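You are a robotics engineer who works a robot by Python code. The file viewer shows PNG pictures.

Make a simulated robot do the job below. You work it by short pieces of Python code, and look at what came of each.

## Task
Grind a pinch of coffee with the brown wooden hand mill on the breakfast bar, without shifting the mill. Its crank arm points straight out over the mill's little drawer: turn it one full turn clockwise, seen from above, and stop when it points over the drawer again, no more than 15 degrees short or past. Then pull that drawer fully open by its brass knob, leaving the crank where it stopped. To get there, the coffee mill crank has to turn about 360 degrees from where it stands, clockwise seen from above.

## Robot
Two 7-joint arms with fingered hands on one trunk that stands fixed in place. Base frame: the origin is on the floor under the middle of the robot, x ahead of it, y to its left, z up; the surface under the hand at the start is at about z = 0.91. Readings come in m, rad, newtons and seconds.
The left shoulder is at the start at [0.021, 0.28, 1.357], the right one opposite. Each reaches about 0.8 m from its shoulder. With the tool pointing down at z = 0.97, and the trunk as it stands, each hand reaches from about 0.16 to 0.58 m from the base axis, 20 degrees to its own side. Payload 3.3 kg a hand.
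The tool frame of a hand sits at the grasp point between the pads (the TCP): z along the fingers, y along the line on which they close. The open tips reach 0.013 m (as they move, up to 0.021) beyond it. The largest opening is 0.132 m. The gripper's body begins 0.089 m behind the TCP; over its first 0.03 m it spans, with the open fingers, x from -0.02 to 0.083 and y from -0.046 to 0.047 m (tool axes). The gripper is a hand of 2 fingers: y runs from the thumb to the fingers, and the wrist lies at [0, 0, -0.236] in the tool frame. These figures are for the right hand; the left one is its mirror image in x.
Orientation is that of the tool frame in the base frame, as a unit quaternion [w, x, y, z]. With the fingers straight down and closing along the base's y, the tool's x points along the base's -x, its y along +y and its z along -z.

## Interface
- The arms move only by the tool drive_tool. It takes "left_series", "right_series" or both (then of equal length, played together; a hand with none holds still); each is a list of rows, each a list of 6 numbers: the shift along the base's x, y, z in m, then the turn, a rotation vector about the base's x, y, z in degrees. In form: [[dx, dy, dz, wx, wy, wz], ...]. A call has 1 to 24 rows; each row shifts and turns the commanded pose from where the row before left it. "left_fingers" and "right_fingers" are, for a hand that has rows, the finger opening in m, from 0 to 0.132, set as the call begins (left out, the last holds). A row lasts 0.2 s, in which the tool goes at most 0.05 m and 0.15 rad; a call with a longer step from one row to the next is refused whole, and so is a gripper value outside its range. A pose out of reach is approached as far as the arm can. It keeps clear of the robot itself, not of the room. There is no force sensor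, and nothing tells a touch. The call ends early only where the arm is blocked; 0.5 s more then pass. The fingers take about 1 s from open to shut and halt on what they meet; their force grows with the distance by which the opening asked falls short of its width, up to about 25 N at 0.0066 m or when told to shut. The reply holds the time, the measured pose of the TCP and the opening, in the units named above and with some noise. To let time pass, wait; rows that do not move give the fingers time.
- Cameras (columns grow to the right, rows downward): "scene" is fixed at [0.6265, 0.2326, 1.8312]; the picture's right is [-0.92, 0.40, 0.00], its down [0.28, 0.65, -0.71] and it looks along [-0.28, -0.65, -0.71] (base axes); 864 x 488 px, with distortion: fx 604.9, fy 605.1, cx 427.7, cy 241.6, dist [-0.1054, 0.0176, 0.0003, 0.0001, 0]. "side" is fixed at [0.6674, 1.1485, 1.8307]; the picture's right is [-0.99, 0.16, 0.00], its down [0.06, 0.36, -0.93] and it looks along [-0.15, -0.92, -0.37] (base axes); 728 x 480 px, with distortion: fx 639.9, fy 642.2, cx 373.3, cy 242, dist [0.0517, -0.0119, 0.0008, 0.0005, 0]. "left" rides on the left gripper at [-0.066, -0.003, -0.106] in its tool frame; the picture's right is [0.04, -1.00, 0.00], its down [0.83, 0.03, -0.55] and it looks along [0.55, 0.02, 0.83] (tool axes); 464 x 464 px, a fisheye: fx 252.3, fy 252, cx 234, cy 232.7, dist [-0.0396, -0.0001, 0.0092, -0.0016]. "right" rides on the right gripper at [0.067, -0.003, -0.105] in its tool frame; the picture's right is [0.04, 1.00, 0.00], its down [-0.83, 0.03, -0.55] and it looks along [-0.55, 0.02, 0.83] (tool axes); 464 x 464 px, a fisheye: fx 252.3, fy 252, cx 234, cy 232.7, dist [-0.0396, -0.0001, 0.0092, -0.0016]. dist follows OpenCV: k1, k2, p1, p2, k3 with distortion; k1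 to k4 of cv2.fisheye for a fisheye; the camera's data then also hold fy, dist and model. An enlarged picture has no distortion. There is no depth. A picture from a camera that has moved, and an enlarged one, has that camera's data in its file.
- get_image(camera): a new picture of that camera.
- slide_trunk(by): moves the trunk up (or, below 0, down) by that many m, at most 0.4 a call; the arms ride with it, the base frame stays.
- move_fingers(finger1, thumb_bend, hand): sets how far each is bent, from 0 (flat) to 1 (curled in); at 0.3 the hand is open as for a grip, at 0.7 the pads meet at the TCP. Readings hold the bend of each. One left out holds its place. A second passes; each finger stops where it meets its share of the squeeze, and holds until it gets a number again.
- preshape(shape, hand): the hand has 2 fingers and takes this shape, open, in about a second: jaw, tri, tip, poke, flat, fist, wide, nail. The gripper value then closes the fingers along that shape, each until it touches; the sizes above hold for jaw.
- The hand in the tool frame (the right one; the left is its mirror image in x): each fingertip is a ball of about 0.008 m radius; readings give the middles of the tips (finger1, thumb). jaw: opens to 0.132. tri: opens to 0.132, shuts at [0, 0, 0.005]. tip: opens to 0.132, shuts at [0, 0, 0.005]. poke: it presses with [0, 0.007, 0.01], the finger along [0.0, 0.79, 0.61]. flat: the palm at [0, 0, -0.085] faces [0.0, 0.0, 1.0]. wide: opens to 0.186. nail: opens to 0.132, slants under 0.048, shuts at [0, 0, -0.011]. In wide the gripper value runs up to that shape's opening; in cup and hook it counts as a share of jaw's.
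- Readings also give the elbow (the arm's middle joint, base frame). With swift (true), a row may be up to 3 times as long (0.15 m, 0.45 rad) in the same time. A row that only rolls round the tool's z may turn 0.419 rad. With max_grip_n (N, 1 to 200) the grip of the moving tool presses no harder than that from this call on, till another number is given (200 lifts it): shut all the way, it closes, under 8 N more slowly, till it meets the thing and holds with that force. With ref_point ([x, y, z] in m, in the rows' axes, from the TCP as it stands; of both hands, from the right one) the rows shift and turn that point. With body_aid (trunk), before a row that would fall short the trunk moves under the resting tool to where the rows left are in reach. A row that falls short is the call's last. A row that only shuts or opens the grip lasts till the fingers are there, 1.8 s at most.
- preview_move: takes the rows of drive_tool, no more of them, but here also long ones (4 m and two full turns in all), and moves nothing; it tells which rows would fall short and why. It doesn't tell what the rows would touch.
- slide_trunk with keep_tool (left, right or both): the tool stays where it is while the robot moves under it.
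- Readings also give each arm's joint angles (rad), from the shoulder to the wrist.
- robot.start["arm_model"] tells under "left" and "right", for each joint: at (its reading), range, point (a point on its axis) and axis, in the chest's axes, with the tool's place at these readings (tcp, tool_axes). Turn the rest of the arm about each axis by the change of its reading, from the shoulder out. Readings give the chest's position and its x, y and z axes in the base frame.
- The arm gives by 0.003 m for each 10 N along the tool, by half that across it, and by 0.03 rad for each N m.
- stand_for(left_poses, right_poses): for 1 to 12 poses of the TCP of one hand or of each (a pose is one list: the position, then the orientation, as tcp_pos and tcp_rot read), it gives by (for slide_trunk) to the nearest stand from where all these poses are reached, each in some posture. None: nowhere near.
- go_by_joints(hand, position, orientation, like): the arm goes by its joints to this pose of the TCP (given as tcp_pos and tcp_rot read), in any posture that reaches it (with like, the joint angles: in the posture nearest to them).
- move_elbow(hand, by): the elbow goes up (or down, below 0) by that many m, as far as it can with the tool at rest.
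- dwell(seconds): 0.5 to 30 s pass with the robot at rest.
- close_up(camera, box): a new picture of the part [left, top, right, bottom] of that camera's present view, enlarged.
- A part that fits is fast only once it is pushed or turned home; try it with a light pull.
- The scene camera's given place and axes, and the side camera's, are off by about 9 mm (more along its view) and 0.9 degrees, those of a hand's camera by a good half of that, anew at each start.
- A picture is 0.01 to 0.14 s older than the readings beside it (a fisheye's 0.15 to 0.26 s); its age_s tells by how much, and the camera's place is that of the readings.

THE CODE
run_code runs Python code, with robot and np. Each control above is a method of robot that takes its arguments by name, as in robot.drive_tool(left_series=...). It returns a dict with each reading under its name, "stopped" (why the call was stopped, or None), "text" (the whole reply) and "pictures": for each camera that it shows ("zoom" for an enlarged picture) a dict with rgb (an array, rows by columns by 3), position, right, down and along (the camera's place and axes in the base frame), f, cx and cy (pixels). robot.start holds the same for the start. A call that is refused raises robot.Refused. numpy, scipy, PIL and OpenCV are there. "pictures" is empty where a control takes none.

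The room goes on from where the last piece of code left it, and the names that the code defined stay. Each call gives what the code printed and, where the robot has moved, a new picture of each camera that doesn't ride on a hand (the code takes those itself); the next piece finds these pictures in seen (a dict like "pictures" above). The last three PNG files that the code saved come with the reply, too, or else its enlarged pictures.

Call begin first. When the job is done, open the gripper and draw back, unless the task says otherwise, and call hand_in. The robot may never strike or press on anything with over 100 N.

Request:
begin()

```text
The code runs in /workdir/runs/start0.
t: 0.0
left_tcp_pos: [0.2839, -0.0202, 1.4008]
left_tcp_rot: [0.0, 0.0, 1.0, 0.001]
left_gripper_width: 0.1318
left_shape: jaw
left_bend: [0.3, 0.3]
left_fingertips: [[0.0004, 0.0733, 0.0051], [-0.0004, -0.075, 0.0057]]
left_joint angles: [2.875, -0.265, -2.433, 1.223, 0.538, 1.538, -0.284]
left_elbow: [0.1171, 0.185, 1.6173]
right_tcp_pos: [0.277, -0.3382, 1.3376]
right_tcp_rot: [-0.002, 0.0, 1.0, 0.002]
right_gripper_width: 0.132
right_shape: jaw
right_bend: [0.3, 0.3]
right_fingertips: [[0.0007, 0.073, 0.0046], [0.0001, -0.0747, 0.0054]]
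right_joint angles: [-0.105, 2.559, 0.653, 1.972, -1.379, 1.035, 0.92]
right_elbow: [0.0702, -0.4266, 1.6053]
trunk travel left (down, up): [-0.638, 0.122]
chest position: [0.0038, -0.0018, 1.3564]
chest axes: [[1.0, 0.0002, -0.0047], [-0.0002, 1.0, 0.0017], [0.0047, -0.0017, 1.0]]
at 0 s; pictures: scene, side
```

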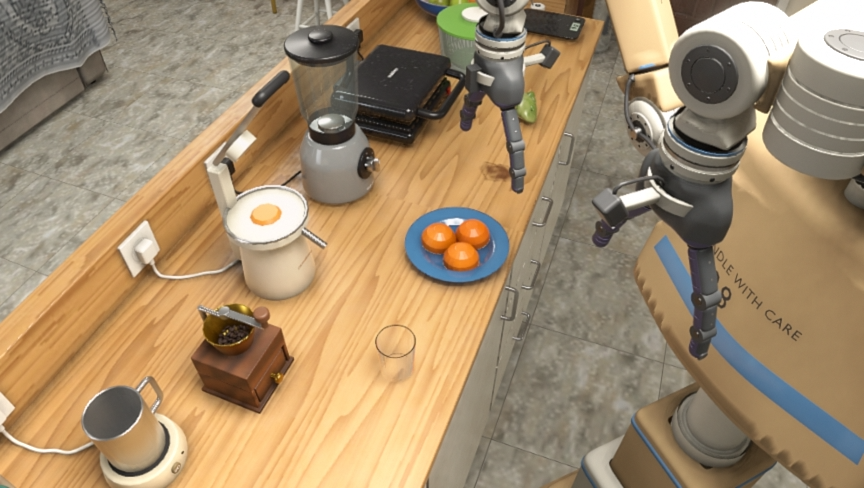

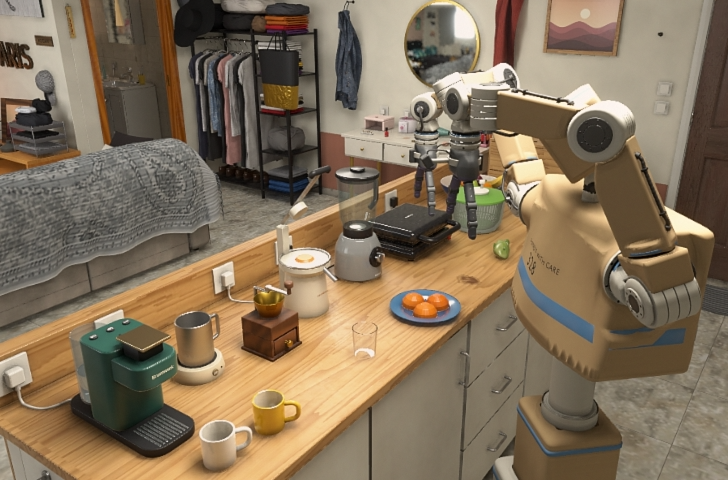

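```python
import cv2, json
from PIL import Image
print(robot.start.keys())
print(robot.start['arm_model'])
for k,v in robot.start['pictures'].items():
    print(k,{a:b for a,b in v.items() if a!='rgb'})
z1=robot.close_up(camera='scene',box=[170,280,320,430])
z2=robot.close_up(camera='side',box=[220,270,320,370])
for z in (z1,z2):
    print(z['text']); print({a:b for a,b in z['pictures']['zoom'].items() if a!='rgb'})
```

```text
dict_keys(['stopped', 'text', 't', 'left_tcp_pos', 'left_tcp_rot', 'left_gripper_width', 'left_shape', 'left_bend', 'left_fingertips', 'left_joint angles', 'left_elbow', 'right_tcp_pos', 'right_tcp_rot', 'right_gripper_width', 'right_shape', 'right_bend', 'right_fingertips', 'right_joint angles', 'right_elbow', 'trunk travel left (down, up)', 'chest position', 'chest axes', 'pictures', 'arm_model'])
{'left': {'at': [2.87491, -0.26512, -2.43316, 1.22278, 0.53809, 1.53764, -0.28449], 'range': [[-1.15192, 2.96706], [-0.40143, 2.56563], [-2.56563, 2.56563], [0.03491, 2.51327], [-1.46608, 1.46608], [-2.00713, 2.00713], [-3.00197, 3.00197]], 'point': [[0.0169, 0.2164, 0.0006], [0.0169, 0.2825, 0.0005], [0.039, 0.2597, 0.0819], [0.1099, 0.1889, 0.2616], [0.2551, 0.0534, 0.2855], [0.275, -0.0145, 0.2834], [0.2754, -0.0145, 0.2284]], 'axis': [[0.0, -1.0, 0.0017], [-0.9652, 0.0004, 0.2614], [-0.2523, 0.2604, -0.932], [0.68, 0.7329, 0.0207], [-0.0023, 0.0304, -0.9995], [0.9597, 0.281, 0.0063], [-0.007, 0.0014, 1.0]], 'slides': [False, False, False, False, False, False, False], 'tcp': [0.2767, -0.0148, 0.047], 'tool_axes': [[-1.0, -0.0004, -0.007], [-0.0004, 1.0, -0.0014], [0.007, -0.0014, -1.0]]}, 'right': {'at': [-0.10489, 2.55865, 0.6524, 1.97135, -1.37881, 1.03568, 0.91996], 'range': [[-1.15192, 2.96706], [-0.40143, 2.56563], [-2.56563, 2.56563], [0.03491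, 2.51327], [-1.46608, 1.46608], [-2.00713, 2.00713], [-3.00197, 3.00197]], 'point': [[0.0169, -0.2119, 0.0013], [0.0169, -0.278, 0.0014], [0.0244, -0.3259, 0.074], [0.0652, -0.4235, 0.2506], [0.2203, -0.2973, 0.2564], [0.2689, -0.3342, 0.2207], [0.2693, -0.3343, 0.1657]], 'axis': [[0.0, -1.0, 0.0017], [-0.9947, 0.0002, 0.1024], [0.0855, -0.5491, 0.8314], [-0.5591, 0.6642, 0.4962], [0.4004, -0.3078, 0.8631], [0.606, 0.7955, 0.0026], [0.0061, -0.0014, -1.0]], 'slides': [False, False, False, False, False, False, False], 'tcp': [0.2704, -0.3346, -0.0156], 'tool_axes': [[-1.0, 0.0001, -0.0061], [0.0002, 1.0, -0.0014], [0.0061, -0.0014, -1.0]]}}
scene {'position': array([0.6265, 0.2326, 1.8312]), 'right': array([-0.9161,  0.4008,  0.    ]), 'down': array([ 0.2833,  0.6475, -0.7074]), 'along': array([-0.2836, -0.6481, -0.7068]), 'f': 604.9, 'cx': 427.7, 'cy': 241.6, 'fy': 605.1, 'dist': array([-1.054e-01,  1.760e-02,  3.000e-04,  1.000e-04,  0.000e+00]), 'model': 'radial', 'age_s': 0.029}
right {'position': array([ 0.2118, -0.3434,  1.4418]), 'right': array([-0.0413,  0.9992,  0.0017]), 'down': array([0.8325, 0.0335, 0.5531]), 'along': array([ 0.5526,  0.0242, -0.8331]), 'f': 252.3, 'cx': 234.0, 'cy': 232.7, 'fy': 252.0, 'dist': array([-0.0396, -0.0001,  0.0092, -0.0016]), 'model': 'fisheye', 'age_s': 0.187}
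left {'position': array([ 0.3517, -0.0231,  1.5062]), 'right': array([-3.950e-02, -9.992e-01, -7.000e-04]), 'down': array([-0.8323,  0.0325,  0.5534]), 'along': array([-0.5529,  0.0224, -0.8329]), 'f': 252.3, 'cx': 234.0, 'cy': 232.7, 'fy': 252.0, 'dist': array([-0.0396, -0.0001,  0.0092, -0.0016]), 'model': 'fisheye', 'age_s': 0.233}
side {'position': array([0.6674, 1.1485, 1.8307]), 'right': array([-0.9866,  0.1633,  0.    ]), 'down': array([ 0.0599,  0.3617, -0.9304]), 'along': array([-0.152 , -0.9179, -0.3666]), 'f': 639.9, 'cx': 373.3, 'cy': 242.0, 'fy': 642.2, 'dist': array([ 0.0517, -0.0119,  0.0008,  0.0005,  0.    ]), 'model': 'radial', 'age_s': 0.052}
3.13 times; it has an f, cx and cy of its own
{'position': array([0.6265, 0.2326, 1.8312]), 'right': array([-0.9161,  0.4008,  0.    ]), 'down': array([ 0.2833,  0.6475, -0.7074]), 'along': array([-0.2836, -0.6481, -0.7068]), 'f': 1892.6, 'cx': 1016.5, 'cy': -120.7, 'age_s': 0.029}
4.82 times; it has an f, cx and cy of its own
{'position': array([0.6674, 1.1485, 1.8307]), 'right': array([-0.9866,  0.1633,  0.    ]), 'down': array([ 0.0599,  0.3617, -0.9304]), 'along': array([-0.152 , -0.9179, -0.3666]), 'f': 3083.5, 'cx': 860.3, 'cy': -134.0, 'age_s': 0.052}
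at 0 s; pictures: 002_zoom.png, 003_zoom.png
```

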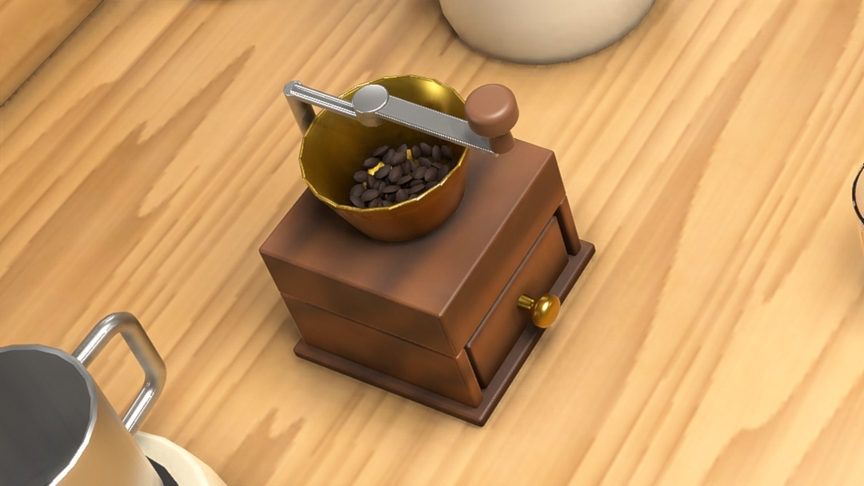

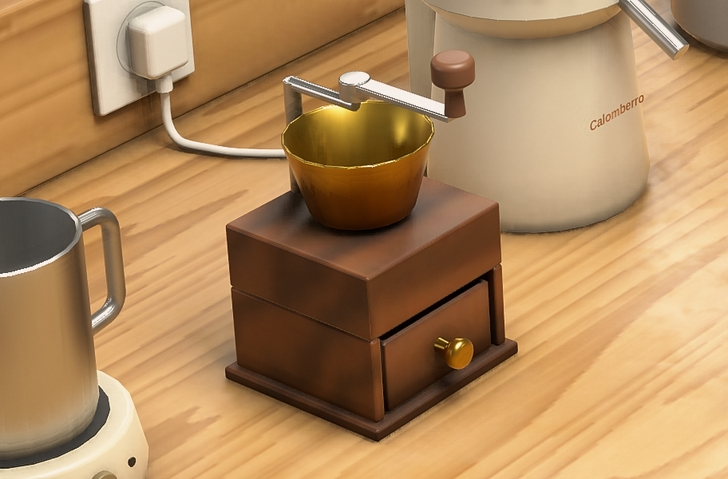

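```python
from scipy.spatial.transform import Rotation as Rot
np.set_printoptions(precision=4,suppress=True)
def ray(p,u,v):
    x=(u-p['cx'])/p['f']; y=(v-p['cy'])/p.get('fy',p['f'])
    if 'dist' in p and p.get('dist') is not None:
        K=np.array([[p['f'],0,p['cx']],[0,p.get('fy',p['f']),p['cy']],[0,0,1.]])
        pt=np.array([[[u,v]]],float)
        if p['model']=='fisheye':
            x,y=cv2.fisheye.undistortPoints(pt,K,np.array(p['dist'],float))[0,0]
        else:
            x,y=cv2.undistortPoints(pt,K,np.array(p['dist'],float))[0,0]
    d=np.array(p['along'])+x*np.array(p['right'])+y*np.array(p['down'])
    return np.array(p['position'],float),d/np.linalg.norm(d)
def tri(*rays):
    A=np.zeros((3,3));b=np.zeros(3)
    for o,d in rays:
        M=np.eye(3)-np.outer(d,d);A+=M;b+=M@o
    x=np.linalg.solve(A,b)
    return x,[round(float(np.linalg.norm(np.cross(x-o,d))),4) for o,d in rays]
def atz(r,z):
    o,d=r; return o+d*(z-o[2])/d[2]
def proj(p,X):
    X=np.atleast_2d(np.array(X,float))-p['position']
    c=np.stack([X@p['right'],X@p['down'],X@p['along']],1)
    K=np.array([[p['f'],0,p['cx']],[0,p.get('fy',p['f']),p['cy']],[0,0,1.]])
    if p.get('dist') is not None:
        if p['model']=='fisheye':
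            return cv2.fisheye.projectPoints(c[:,None,:],np.zeros(3),np.zeros(3),K,np.array(p['dist'],float))[0][:,0]
        return cv2.projectPoints(c[:,None,:],np.zeros(3),np.zeros(3),K,np.array(p['dist'],float))[0][:,0]
    return np.stack([c[:,0]/c[:,2]*p['f']+p['cx'],c[:,1]/c[:,2]*p['f']+p['cy']],1)
A0=z1['pictures']['zoom'];B0=z2['pictures']['zoom']
pts={'hub':((370,97),(354,77)),'knobtop':((491,102),(453,58)),'post':((293,86),(290,80)),
'topFL':((442,318),(367,278)),'topBL':((260,250),(226,225)),'topFR':((554,152),(499,203)),
'baseFL':((482,424),(377,439)),'baseBL':((294,354),(225,376)),'baseFR':((595,252),(517,351)),'dknob':((545,311),(459,353)),
'dstem':((521,302),(438,343)),'knobbot':((501,150),(455,114))}
P0={}
for k,(a,b) in pts.items():
    P0[k],e=tri(ray(A0,*a),ray(B0,*b));print(k,P0[k],e)
S=robot.start['pictures']
for k,a,b in [('glass rim',(396,341),(365,328)),('glassbot',(397,367),(365,353)),('press top',(266,213),(305,258)),('press handle end',(285,75),(328,169)),('press handle start',(257,101),(311,173)),('spout',(325,245),(334,280)),('frother',(112,412),(193,320)),('frother handle',(150,378),(216,315)),('blender top',(320,35),(357,170)),('orange',(461,256),(425,309))]:
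    print(k,*tri(ray(S['scene'],*a),ray(S['side'],*b)))
```

```text
hub [ 0.6883 -0.4374  1.0886] [0.0034, 0.0034]
knobtop [ 0.6338 -0.3804  1.1227] [0.0037, 0.0037]
post [ 0.7248 -0.4764  1.071 ] [0.0037, 0.0037]
topFL [ 0.6871 -0.3547  1.0064] [0.0036, 0.0036]
topBL [ 0.7651 -0.4361  1.0025] [0.0033, 0.0033]
topFR [ 0.611  -0.4348  1.0045] [0.0038, 0.0038]
baseFL [ 0.6875 -0.3515  0.9068] [0.0035, 0.0035]
baseBL [ 0.7733 -0.4373  0.9045] [0.003, 0.003]
baseFR [ 0.6045 -0.433   0.9079] [0.004, 0.004]
dknob [ 0.6394 -0.3857  0.9372] [0.0034, 0.0034]
dstem [ 0.6504 -0.3952  0.9392] [0.0037, 0.0037]
knobbot [ 0.6352 -0.3765  1.091 ] [0.0028, 0.0028]
glass rim [ 0.439  -0.3393  0.9934] [0.0045, 0.0045]
glassbot [ 0.4402 -0.3379  0.9178] [0.0039, 0.0039]
press top [ 0.5745 -0.6551  1.0719] [0.0047, 0.0047]
press handle end [ 0.498  -0.6341  1.3528] [0.0061, 0.0061]
press handle start [ 0.5538 -0.5627  1.3618] [0.0038, 0.0038]
spout [ 0.4934 -0.5649  1.0349] [0.0079, 0.0079]
frother [ 0.88   -0.3434  1.0534] [0.0015, 0.0015]
frother handle [ 0.8266 -0.3975  1.0341] [0.0035, 0.0035]
blender top [ 0.3755 -0.8989  1.2759] [0.0083, 0.0083]
orange [ 0.2303 -0.5154  0.943 ] [0.005, 0.005]
at 0 s; pictures: none, as the robot has not moved
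```

```python
def quat(R):
    q=Rot.from_matrix(R).as_quat(); return [float(q[3]),float(q[0]),float(q[1]),float(q[2])]
def mat(q): return Rot.from_quat([q[1],q[2],q[3],q[0]]).as_matrix()
def frame(az,pitch,roll=0):
    # z along azimuth az, pitched down by pitch; y horizontal (to the left); x = y cross z
    a=np.radians(az);p=np.radians(pitch)
    z=np.array([np.cos(a)*np.cos(p),np.sin(a)*np.cos(p),-np.sin(p)]);y=np.array([-np.sin(a),np.cos(a),0]);x=np.cross(y,z)
    return np.stack([x,y,z],1)@Rot.from_euler('z',roll,degrees=True).as_matrix()
H=np.array([0.688,-0.436,1.11])
for pitch in (90,60,45,30,15,0):
  for roll in (0,180):
    R=frame(-13,pitch,roll)
    poses=[list(map(float,H+0.078*np.array([np.cos(t),np.sin(t),0])))+quat(R) for t in np.linspace(0,2*np.pi,8,endpoint=False)]
    try:
        r=robot.stand_for(right_poses=poses);print(pitch,roll,r['text'])
    except robot.Refused as e: print(e)
for pitch in (60,30,0):
    R=frame(-45,pitch,0)
    r=robot.stand_for(left_poses=[[0.66,-0.41,0.98]+quat(R)]);print('left',pitch,r['text'])
```

```text
90 0 by: None
90 180 by: None
60 0 by: None
60 180 by: None
45 0 by: None
45 180 by: None
30 0 by: None
30 180 by: None
15 0 by: -0.2
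15 180 by: -0.2
0 0 by: -0.3
0 180 by: -0.3
left 60 by: None
left 30 by: None
left 0 by: None
at 0 s; pictures: scene, side
```

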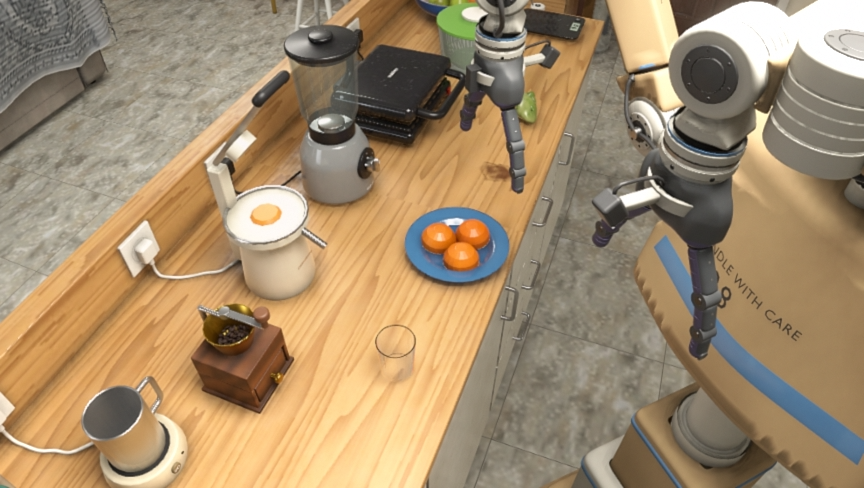

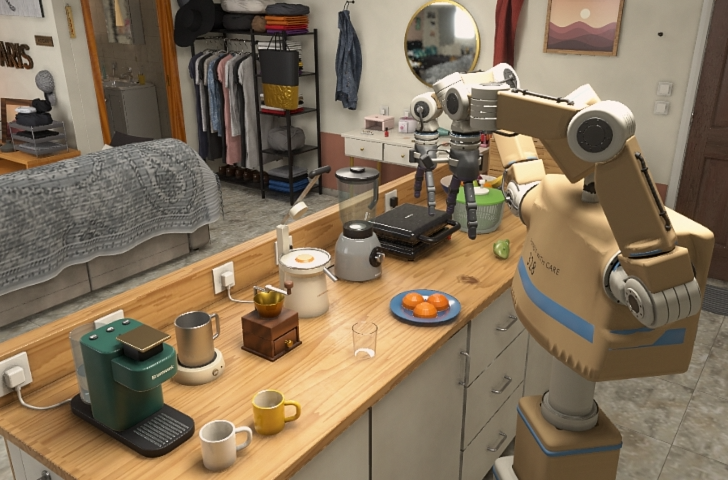

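```python
for uv in [(425,484),(470,370),(520,240),(560,135),(602,22)]:
    print(uv,atz(ray(S['scene'],*uv),0.906))
for uv in [(285,478),(370,405),(460,325),(510,282)]:
    print(uv,atz(ray(S['side'],*uv),0.906))
for uv in [(405,243),(509,245),(457,208),(457,281)]:
    print('plate',atz(ray(S['scene'],*uv),0.925))
for k,a,b in [('torso front bottom',(640,283),(514,306)),('text',(727,293),(532,264))]:
    print(k,*tri(ray(S['scene'],*a),ray(S['side'],*b)))
AM=robot.start['arm_model']
def fk(side,q,chest=None):
    m=AM[side];T=np.eye(4);P=[]
    for i in range(7):
        a=np.array(m['axis'][i]);a/=np.linalg.norm(a);p=np.array(m['point'][i])
        P.append(T[:3,:3]@p+T[:3,3])
        R=Rot.from_rotvec(a*(q[i]-m['at'][i])).as_matrix()
        Ti=np.eye(4);Ti[:3,:3]=R;Ti[:3,3]=p-R@p
        T=T@Ti
    pos=T[:3,:3]@np.array(m['tcp'])+T[:3,3];R=T[:3,:3]@np.array(m['tool_axes']).T
    P=np.array(P)
    if chest is not None:
        c,C=chest; pos=C@pos+c;R=C@R;P=P@C.T+c
    return pos,R,P
def chest_of(r): return np.array(r['chest position']),np.array(r['chest axes']).T
print(fk('right',robot.start['right_joint angles'],chest_of(robot.start)))
print(fk('right',[0,0,0,0.035,0,0,0]))
print(fk('right',[0,0,0,1.57,0,0,0]))
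print(fk('right',[1.57,0,0,0.035,0,0,0]))
```

```text
(425, 484) [ 0.474  -0.1265  0.906 ]
(470, 370) [ 0.3163 -0.2872  0.906 ]
(520, 240) [ 0.0694 -0.5398  0.906 ]
(560, 135) [-0.2269 -0.8417  0.906 ]
(602, 22) [-0.7468 -1.3729  0.906 ]
(285, 478) [0.6739 0.0891 0.906 ]
(370, 405) [ 0.465  -0.1226  0.906 ]
(460, 325) [ 0.1397 -0.4653  0.906 ]
(510, 282) [-0.1136 -0.727   0.906 ]
plate [ 0.3086 -0.6137  0.925 ]
plate [ 0.1097 -0.5202  0.925 ]
plate [ 0.1598 -0.6697  0.925 ]
plate [ 0.2539 -0.4733  0.925 ]
torso front bottom [ 0.0772 -0.205   1.105 ] [0.0137, 0.0137]
text [ 0.1221 -0.0399  1.2876] [0.006, 0.006]
(array([ 0.2742, -0.3363,  1.3389]), array([[-1.    , -0.0007,  0.0017],
       [-0.0007,  1.    , -0.0008],
       [-0.0017, -0.0008, -1.    ]]), array([[ 0.0207, -0.2137,  1.3573],
       [ 0.0208, -0.2798,  1.3572],
       [ 0.0286, -0.3278,  1.4297],
       [ 0.0703, -0.4256,  1.606 ],
       [ 0.2253, -0.2993,  1.6112],
       [ 0.2737, -0.3361,  1.5752],
       [ 0.2739, -0.3361,  1.5202]]))
(array([ 0.0365, -0.2794, -0.7955]), array([[ 0.0001,  0.9993,  0.0374],
       [ 1.    , -0.0001, -0.0017],
       [-0.0017,  0.0374, -0.9993]]), array([[ 0.0169, -0.2119,  0.0013],
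       [ 0.0169, -0.278 ,  0.0014],
       [ 0.0171, -0.2782, -0.0859],
       [ 0.0459, -0.2785, -0.2897],
       [ 0.0251, -0.2788, -0.4887],
       [ 0.0277, -0.279 , -0.5593],
       [ 0.0297, -0.2791, -0.6143]]))
(array([ 0.551 , -0.2786, -0.3173]), array([[ 0.0001, -0.0016,  1.    ],
       [ 1.    ,  0.0016, -0.0001],
       [-0.0017,  1.    ,  0.0016]]), array([[ 0.0169, -0.2119,  0.0013],
       [ 0.0169, -0.278 ,  0.0014],
       [ 0.0171, -0.2782, -0.0859],
       [ 0.0459, -0.2785, -0.2897],
       [ 0.244 , -0.2786, -0.3177],
       [ 0.3147, -0.2786, -0.3176],
       [ 0.3697, -0.2786, -0.3175]]))
(array([ 0.8138, -0.278 ,  0.0204]), array([[-0.    , -0.0366,  0.9993],
       [ 1.    ,  0.0016,  0.0001],
       [-0.0016,  0.9993,  0.0366]]), array([[ 0.0169, -0.2119,  0.0013],
       [ 0.0169, -0.278 ,  0.0014],
       [ 0.1042, -0.278 ,  0.0016],
       [ 0.3081, -0.278 ,  0.0302],
       [ 0.507 , -0.278 ,  0.0092],
       [ 0.5777, -0.278 ,  0.0118],
       [ 0.6326, -0.278 ,  0.0138]]))
at 0 s; pictures: none, as the robot has not moved
```

```python
def shot(cam,name=None,scale=1):
    r=robot.get_image(camera=cam);p=r['pictures'][cam]
    im=Image.fromarray(np.asarray(p['rgb']).astype(np.uint8))
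    if scale!=1: im=im.resize((im.width*scale,im.height*scale),Image.LANCZOS)
    im.save((name or cam)+'.png');return p
a=shot('right',scale=2);b=shot('left',scale=2)
```

```text
at 0 s; pictures: right.png, left.png
```

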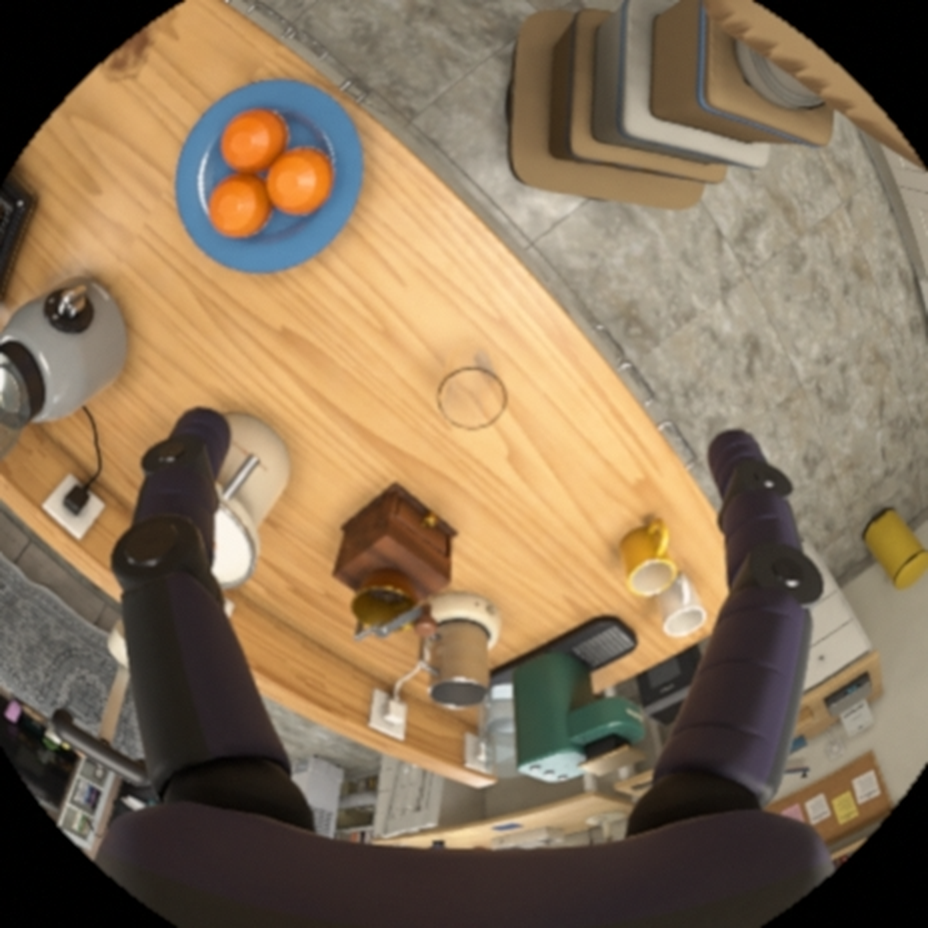

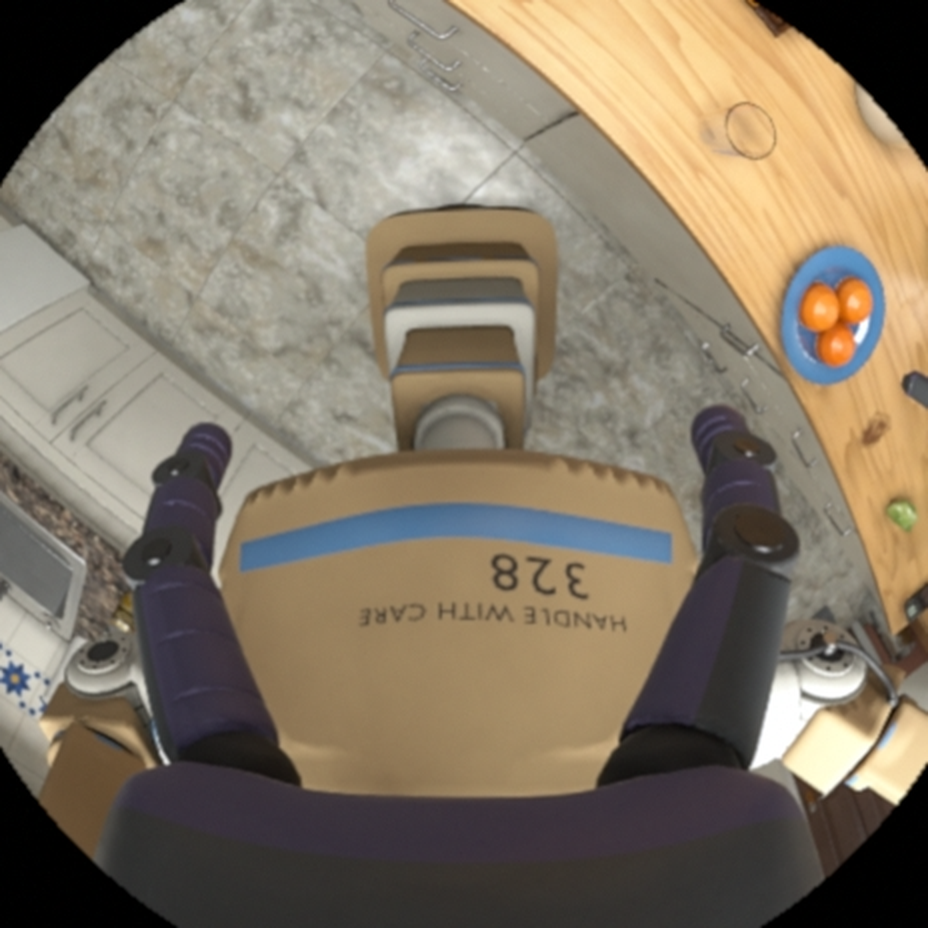

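```python
from scipy.optimize import least_squares
def ik(side,pos,R,q0,chest,w=0.003,qref=None):
    rg=np.array(AM[side]['range']);qref=np.array(q0 if qref is None else qref)
    def f(q):
        p,Rr,P=fk(side,q,chest)
        return np.r_[p-pos,0.3*Rot.from_matrix(Rr@R.T).as_rotvec(),w*(q-qref)]
    s=least_squares(f,np.clip(q0,rg[:,0]+.02,rg[:,1]-.02),bounds=(rg[:,0]+.01,rg[:,1]-.01))
    return s.x,np.linalg.norm(s.fun[:6])
c0,C0=chest_of(robot.start)
ch=(c0+[0,0,-0.17],C0)
rng=np.random.default_rng(0)
R=frame(-13,15,180)
print(R)
sols=[]
for i in range(25):
    rg=np.array(AM['right']['range']);q0=rng.uniform(rg[:,0],rg[:,1])
    q,e=ik('right',np.array([0.56,-0.38,1.16]),R,q0,ch)
    if e<2e-3: sols.append(q);print(q.round(2),fk('right',q,ch)[2][3])
q,e=ik('right',np.array([0.56,-0.38,1.16]),R,np.array(robot.start['right_joint angles']),ch);print('near',q,e,fk('right',q,ch)[2][3])
```

```text
[[ 0.2522 -0.225   0.9412]
 [-0.0582 -0.9744 -0.2173]
 [ 0.9659  0.     -0.2588]]
[ 0.69  0.17  0.21  2.12 -0.54 -1.5   2.09] [ 0.224  -0.3341  0.9839]
[ 0.66  0.22  0.09  2.12 -0.19 -1.5   1.88] [ 0.2172 -0.3468  0.981 ]
[-0.86  2.22  1.02  2.09 -1.   -0.89 -1.96] [ 0.1791 -0.4972  1.3025]
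[ 1.43  0.94 -0.93  2.05 -1.46 -1.05 -2.21] [ 0.2103 -0.5024  1.1774]
[ 1.9   1.01 -1.58  2.08 -1.21 -0.96 -2.08] [ 0.1914 -0.5104  1.2445]
[ 1.58  0.99 -1.15  2.06 -1.36 -1.02 -2.17] [ 0.2029 -0.5084  1.2006]
[-0.52  2.56  0.4   2.11 -0.63 -0.8  -1.74] [ 0.1678 -0.4317  1.3895]
[ 0.68  0.35 -0.17  2.12  0.47 -1.5   1.51] [ 0.2158 -0.375   0.991 ]
[ 0.76  0.09  0.36  2.09 -1.   -1.52  2.36] [ 0.2396 -0.3154  0.9963]
[-0.52  2.56  0.39  2.11 -0.62 -0.8  -1.74] [ 0.1674 -0.4317  1.3897]
[ 0.68  0.33 -0.13  2.12  0.38 -1.5   1.55] [ 0.2152 -0.3703  0.9883]
[ 1.41  0.94 -0.9   2.05 -1.46 -1.06 -2.23] [ 0.2105 -0.5021  1.1738]
[ 0.75  0.43 -0.35  2.1   0.91 -1.52  1.25] [ 0.2237 -0.3914  1.0084]
[ 0.68  0.19  0.16  2.12 -0.38 -1.5   1.99] [ 0.221  -0.3383  0.9821]
[ 0.76  0.09  0.35  2.1  -0.95 -1.52  2.33] [ 0.2381 -0.3157  0.9946]
[ 0.67  0.2   0.14  2.12 -0.35 -1.5   1.98] [ 0.2198 -0.3416  0.9819]
near [-0.5229  2.5556  0.4007  2.1129 -0.6309 -0.8032 -1.7323] 0.0003470243360689897 [ 0.1681 -0.4316  1.3894]
at 0 s; pictures: none, as the robot has not moved
```

```python
zz1=robot.close_up(camera='scene',box=[170,60,370,310])['pictures']['zoom']
zz2=robot.close_up(camera='side',box=[260,155,380,325])['pictures']['zoom']
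qs=np.array(robot.start['right_joint angles'])
for tgt,az in (([0.50,-0.30,1.33],-5),([0.52,-0.33,1.33],-13)):
    q,e=ik('right',np.array(tgt),frame(az,15,180),np.array([1.9,1.01,-1.58,2.08,-1.21,-0.96,-2.08]),(c0,C0));print(q,e)
    for s in np.linspace(0,1,9):
        p,Rr,P=fk('right',qs+(q-qs)*s,(c0,C0));print(' ',p,P[5],P[3])
q=np.array([1.9,1.01,-1.58,2.08,-1.21,-0.96,-2.08])
for t in np.arange(135,-226,-30):
    p=H+0.078*np.array([np.cos(np.radians(t)),np.sin(np.radians(t)),0])
    q,e=ik('right',p,frame(-13,15,180),q,ch);print(t,q.round(2),round(e,4),fk('right',q,ch)[2][3])
```

```text
[ 2.2954  0.7378 -1.9952  2.4081 -1.4561 -0.8842 -1.3645] 0.00030446639033702093
  [ 0.2742 -0.3363  1.3389] [ 0.2737 -0.3361  1.5752] [ 0.0703 -0.4256  1.606 ]
  [ 0.2779 -0.4346  1.329 ] [ 0.2262 -0.4371  1.5595] [ 0.0075 -0.4846  1.5658]
  [ 0.279  -0.4921  1.2832] [ 0.197  -0.4998  1.5047] [-0.0241 -0.5307  1.5008]
  [ 0.3016 -0.4995  1.2248] [ 0.2015 -0.5152  1.4383] [-0.0163 -0.5604  1.4314]
  [ 0.3462 -0.4666  1.1829] [ 0.2316 -0.4868  1.3886] [ 0.0266 -0.5715  1.3793]
  [ 0.3989 -0.4136  1.1736] [ 0.265  -0.4292  1.3676] [ 0.0896 -0.5642  1.3604]
  [ 0.4465 -0.361   1.1979] [ 0.2833 -0.3632  1.3688] [ 0.152  -0.5403  1.3801]
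  [ 0.482  -0.3219  1.2515] [ 0.2833 -0.3091  1.3787] [ 0.1942 -0.5032  1.4323]
  [ 0.5002 -0.3001  1.33  ] [ 0.2727 -0.2805  1.3912] [ 0.2032 -0.4566  1.5024]
[ 2.3396  0.6425 -2.133   2.2815 -1.4561 -0.866  -1.2667] 0.0002932488021903634
  [ 0.2742 -0.3363  1.3389] [ 0.2737 -0.3361  1.5752] [ 0.0703 -0.4256  1.606 ]
  [ 0.2789 -0.4372  1.3281] [ 0.2266 -0.444   1.5584] [ 0.0071 -0.4873  1.563 ]
  [ 0.2806 -0.4946  1.2772] [ 0.1995 -0.5101  1.4986] [-0.0224 -0.5347  1.4943]
  [ 0.3049 -0.4982  1.2127] [ 0.2094 -0.5242  1.4272] [-0.0097 -0.5634  1.4225]
  [ 0.3509 -0.4603  1.1662] [ 0.2461 -0.4906  1.3758] [ 0.0393 -0.5714  1.3715]
  [ 0.404  -0.4065  1.1536] [ 0.2842 -0.4267  1.3563] [ 0.1069 -0.5594  1.3575]
  [ 0.4536 -0.3607  1.1768] [ 0.3047 -0.3565  1.3602] [ 0.1701 -0.5299  1.3845]
  [ 0.495  -0.3355  1.2351] [ 0.306  -0.3027  1.3731] [ 0.2084 -0.487   1.4437]
  [ 0.5202 -0.3301  1.33  ] [ 0.2977 -0.279   1.3912] [ 0.2095 -0.4351  1.518 ]
135 [ 1.81  0.92 -1.82  1.77 -0.59 -0.94 -2.51] 0.0001 [ 0.2156 -0.4943  1.2277]
105 [ 1.79  0.78 -1.82  1.6  -0.55 -0.9  -2.52] 0.0 [ 0.2428 -0.4659  1.2284]
75 [ 1.77  0.67 -1.84  1.36 -0.46 -0.78 -2.59] 0.0 [ 0.2624 -0.4401  1.2265]
45 [ 1.74  0.59 -1.87  1.11 -0.38 -0.62 -2.67] 0.0 [ 0.2752 -0.4203  1.2213]
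15 [ 1.71  0.56 -1.88  0.89 -0.31 -0.45 -2.73] 0.0 [ 0.2809 -0.4109  1.2146]
-15 [ 1.7   0.59 -1.9   0.81 -0.27 -0.34 -2.76] 0.0 [ 0.2761 -0.4207  1.2112]
-45 [ 1.73  0.72 -1.92  0.92 -0.25 -0.33 -2.78] 0.0 [ 0.2558 -0.4521  1.2137]
-75 [ 1.77  0.89 -1.93  1.15 -0.24 -0.4  -2.8 ] 0.0 [ 0.2228 -0.4892  1.2177]
-105 [ 1.82  1.04 -1.93  1.41 -0.26 -0.51 -2.81] 0.0 [ 0.1877 -0.518   1.2188]
-135 [ 1.85  1.14 -1.93  1.64 -0.31 -0.65 -2.79] 0.0 [ 0.164  -0.533   1.2183]
-165 [ 1.87  1.14 -1.91  1.8  -0.39 -0.79 -2.71] 0.0 [ 0.1625 -0.5336  1.2204]
-195 [ 1.86  1.05 -1.88  1.85 -0.5  -0.9  -2.58] 0.0 [ 0.1841 -0.5194  1.226 ]
-225 [ 1.83  0.91 -1.84  1.77 -0.58 -0.94 -2.5 ] 0.0 [ 0.2156 -0.4939  1.2299]
at 0 s; pictures: 022_zoom.png, 023_zoom.png
```

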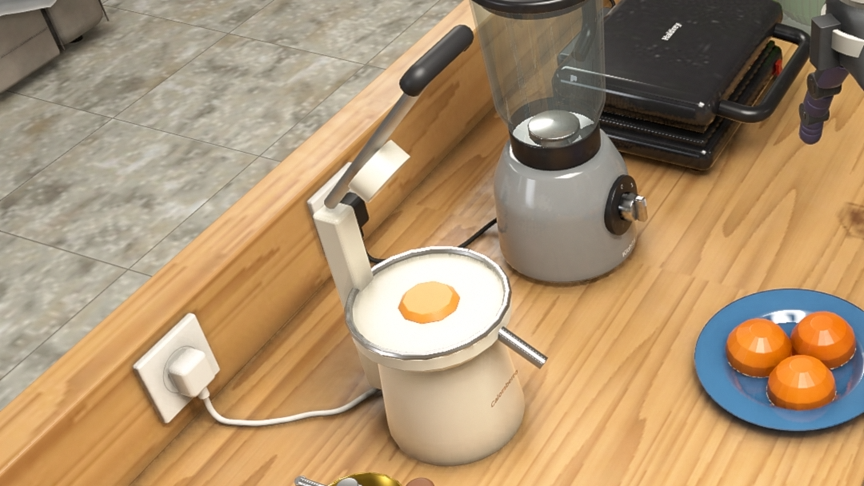

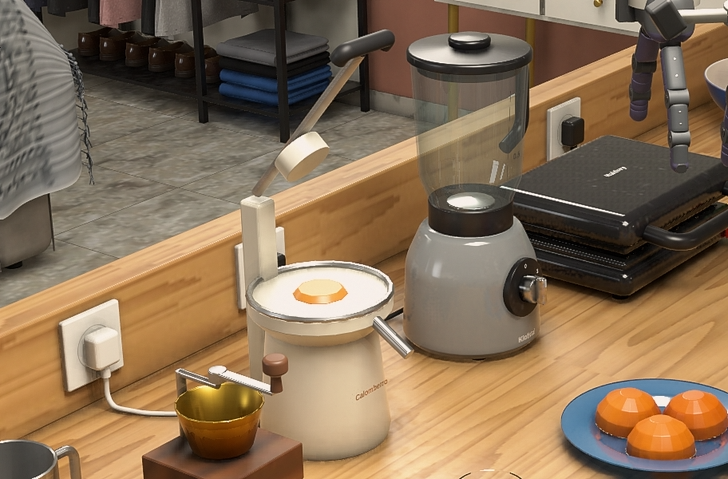

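```python
def st(r,side='right'):
    global last
    last=r
    R=mat(r[side+'_tcp_rot'])
    print('t',r['t'],'stopped',r['stopped'],'pos',r[side+'_tcp_pos'],'z',R[:,2].round(3),'x',R[:,0].round(3),'w',r[side+'_gripper_width'],'bend',r[side+'_bend'],'\n q',r[side+'_joint angles'],'elbow',r[side+'_elbow'],'chest',r['chest position'])
    if r['stopped']: print(r['text'])
    return r
tgt=[0.52,-0.31,1.33];R1=frame(-10,15,180)
q,e=ik('right',np.array(tgt),R1,np.array([1.9,1.01,-1.58,2.08,-1.21,-0.96,-2.08]),(c0,C0));print(q,e)
r=st(robot.go_by_joints(hand='right',position=tgt,orientation=quat(R1),like=[float(x) for x in q]))
print(r['text'])
a=shot('right',scale=2)
```

```text
[ 2.3078  0.6409 -2.0746  2.2929 -1.4561 -0.8735 -1.2963] 0.00028990343629918113
t 4.6 stopped None pos [0.5225, -0.3122, 1.3286] z [ 0.95  -0.169 -0.261] x [ 0.256 -0.051  0.965] w 0.1321 bend [0.3, 0.3] 
 q [2.403, 0.576, -2.211, 2.304, -1.361, -0.857, -1.25] elbow [0.2082, -0.4228, 1.5335] chest [0.0038, -0.0028, 1.357]
t: 4.6
left_tcp_pos: [0.2842, -0.0202, 1.4006]
left_tcp_rot: [-0.001, 0.0, 1.0, 0.001]
left_gripper_width: 0.1318
left_shape: jaw
left_bend: [0.3, 0.3]
left_fingertips: [[0.0004, 0.0733, 0.0051], [-0.0004, -0.075, 0.0057]]
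left_joint angles: [2.878, -0.265, -2.429, 1.225, 0.524, 1.538, -0.295]
left_elbow: [0.1157, 0.1864, 1.6175]
right_tcp_pos: [0.5225, -0.3122, 1.3286]
right_tcp_rot: [0.052, 0.791, -0.072, 0.606]
right_gripper_width: 0.1321
right_shape: jaw
right_bend: [0.3, 0.3]
right_fingertips: [[0.0007, 0.073, 0.0046], [0.0001, -0.0747, 0.0054]]
right_joint angles: [2.403, 0.576, -2.211, 2.304, -1.361, -0.857, -1.25]
right_elbow: [0.2082, -0.4228, 1.5335]
trunk travel left (down, up): [-0.638, 0.122]
chest position: [0.0038, -0.0028, 1.357]
chest axes: [[1.0, 0.0, -0.0054], [0.0, 1.0, 0.0015], [0.0054, -0.0015, 1.0]]
at 5 s; pictures: scene, side, right.png
```

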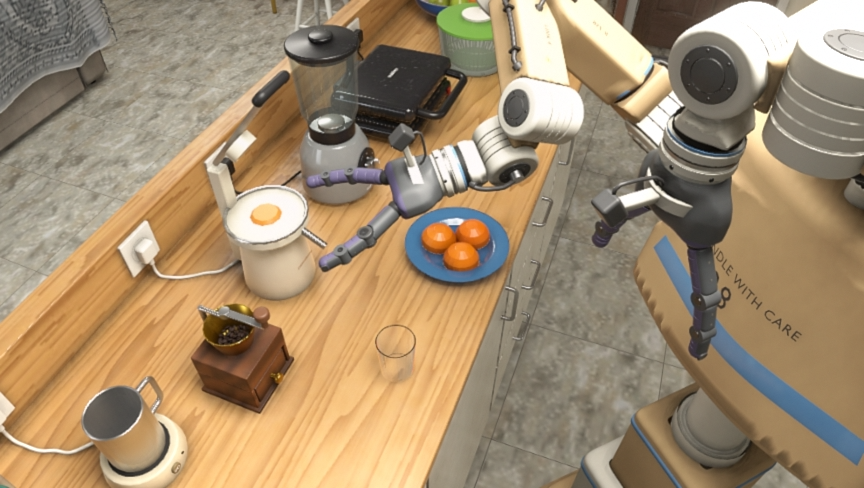

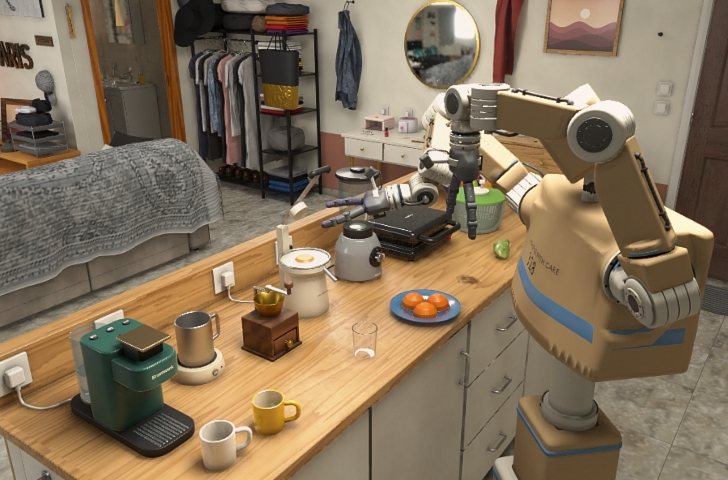

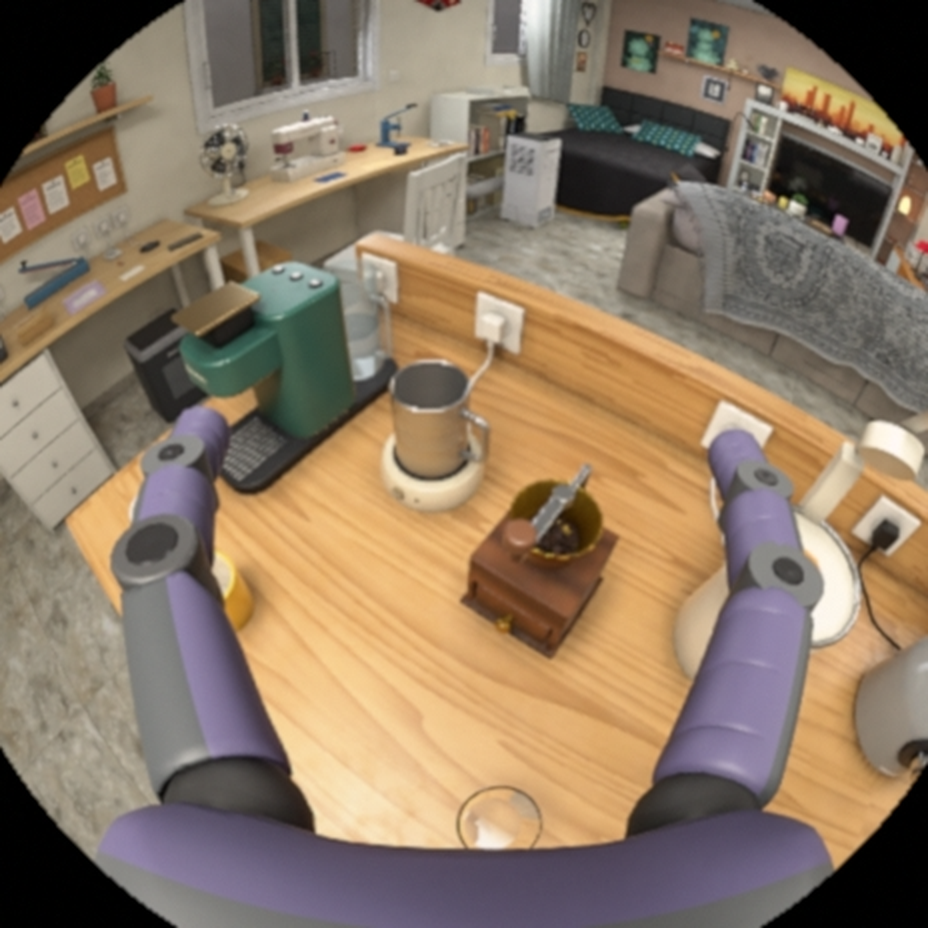

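```python
def rows_to(p0,R0,p1,R1,step=0.03,astep=0.1,nmin=1):
    d=np.array(p1)-np.array(p0);w=Rot.from_matrix(R1@R0.T).as_rotvec()
    n=int(max(nmin,np.ceil(np.linalg.norm(d)/step),np.ceil(np.linalg.norm(w)/astep)))
    return [[float(x) for x in np.r_[d/n,np.degrees(w)/n]] for _ in range(n)]
def grip(w,n=5,**k): return robot.drive_tool(right_series=[[0]*6]*n,right_fingers=w,**k)
def zoom(cam,box):
    return robot.close_up(camera=cam,box=[int(b) for b in box])['pictures']['zoom']
def save(p,name,marks=None,scale=1):
    im=np.ascontiguousarray(np.asarray(p['rgb']).astype(np.uint8)).copy()
    if scale!=1: im=cv2.resize(im,None,fx=scale,fy=scale,interpolation=cv2.INTER_CUBIC)
    if marks is not None:
        for u,v in proj(p,marks):
            if abs(u)<5000 and abs(v)<5000: cv2.drawMarker(im,(int(round((u+.5)*scale-.5)),int(round((v+.5)*scale-.5))),(0,255,0),cv2.MARKER_CROSS,9,1)
    if name: Image.fromarray(im).save(name+'.png')
    return im
ims=[]
for shape,w in (('jaw',0.025),('tip',0.025),('nail',0.025),('nail',0.0)):
    robot.preshape(shape=shape,hand='right');r=grip(w);print(shape,w,r['right_gripper_width'],r['right_bend'],r['right_fingertips'])
    ims.append(save(zoom('scene',[290,140,470,270]),None))
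print([i.shape for i in ims])
Image.fromarray(np.vstack([np.hstack(ims[:2]),np.hstack(ims[2:])])).save('shapes.png')
```

```text
jaw 0.025 0.0231 [0.62, 0.63] [[-0.0004, 0.0205, 0.0045], [-0.0006, -0.021, 0.0051]]
tip 0.025 0.0259 [0.63, 0.62] [[-0.0003, 0.0199, 0.0055], [-0.0006, -0.0214, 0.0036]]
nail 0.025 0.024 [0.68, 0.52] [[0.0005, 0.0193, -0.011], [-0.0006, -0.0212, -0.0114]]
nail 0.0 0.054 [0.76, 0.36] [[0.0003, 0.004, -0.0106], [0.0005, -0.0619, 0.0056]]
[(486, 864, 3), (486, 864, 3), (486, 864, 3), (486, 864, 3)]
at 25 s; pictures: scene, side, shapes.png
```

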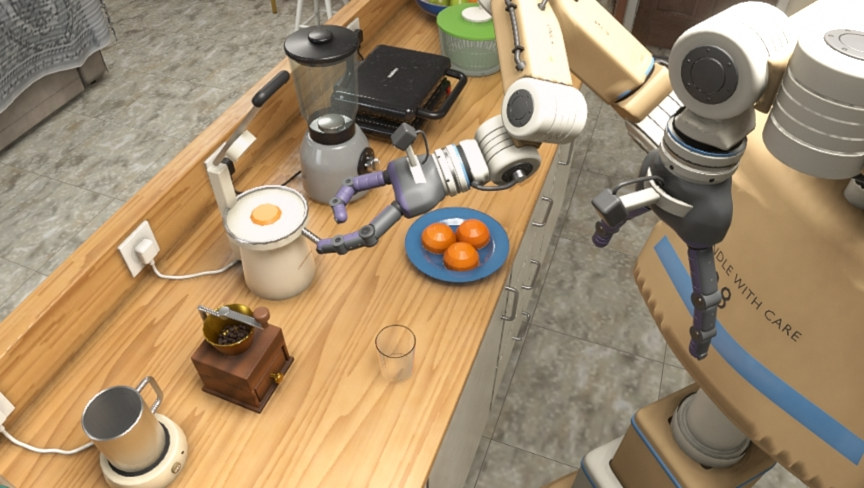

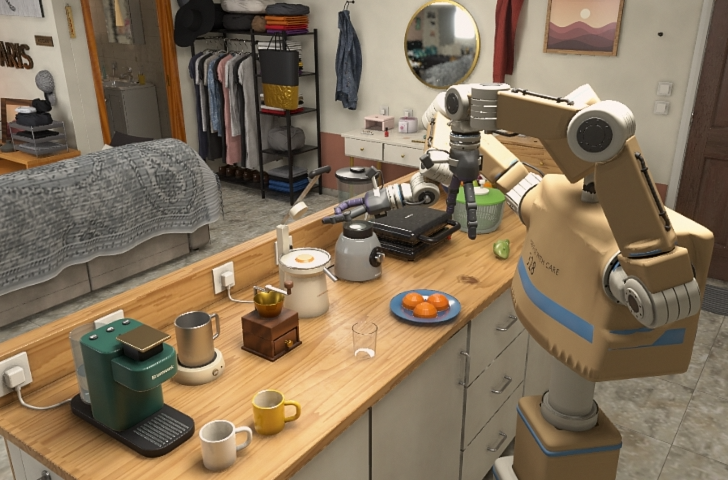

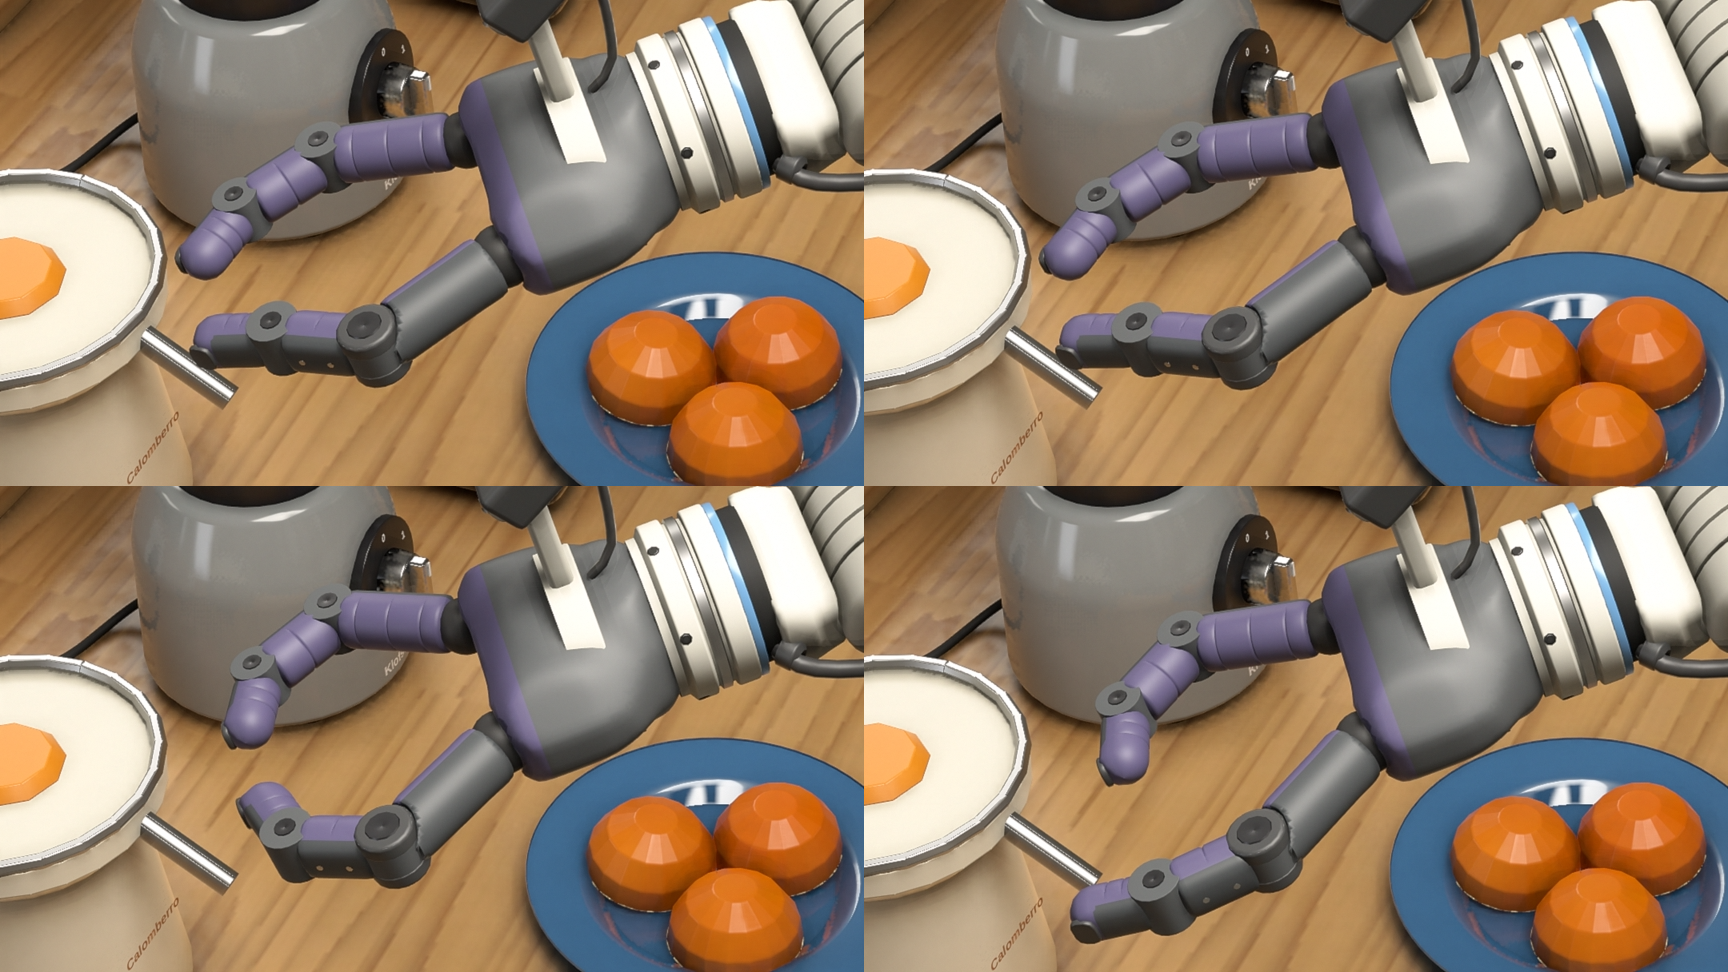

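```python
r=robot.preshape(shape='jaw',hand='right');print(r['right_fingertips'])
r=st(robot.slide_trunk(by=-0.12))
def cur(side='right'): return np.array(last[side+'_tcp_pos']),mat(last[side+'_tcp_rot'])
def handzoom(X,half=60,cam='right'):
    r=robot.get_image(camera=cam);p=r['pictures'][cam]
    u,v=proj(p,X)[0]
    return p,zoom(cam,[max(0,u-half),max(0,v-half),min(464,u+half),min(464,v+half)])
p1,h1=handzoom([0.665,-0.41,1.06],70)
print({a:b for a,b in h1.items() if a!='rgb'})
save(p1,'full',np.array(list(P0.values())),2);save(h1,'h1',np.array(list(P0.values())),2)
```

```text
[[0.0002, 0.0671, 0.0074], [0.0, -0.0723, 0.0064]]
t 29.9 stopped None pos [0.5195, -0.3099, 1.2108] z [ 0.951 -0.168 -0.259] x [ 0.255 -0.049  0.966] w 0.1321 bend [0.3, 0.3] 
 q [2.365, 0.604, -2.114, 2.323, -1.47, -0.852, -1.218] elbow [0.2119, -0.4241, 1.4043] chest [0.0061, -0.0019, 1.2373]
{'position': array([ 0.4365, -0.2944,  1.3031]), 'right': array([-0.1649, -0.9858,  0.0325]), 'down': array([-0.7432,  0.1025, -0.6611]), 'along': array([ 0.6484, -0.1332, -0.7495]), 'f': 734.5, 'cx': 64.5, 'cy': 287.1, 'age_s': 0.199}
at 30 s; pictures: scene, side, full.png, h1.png
```

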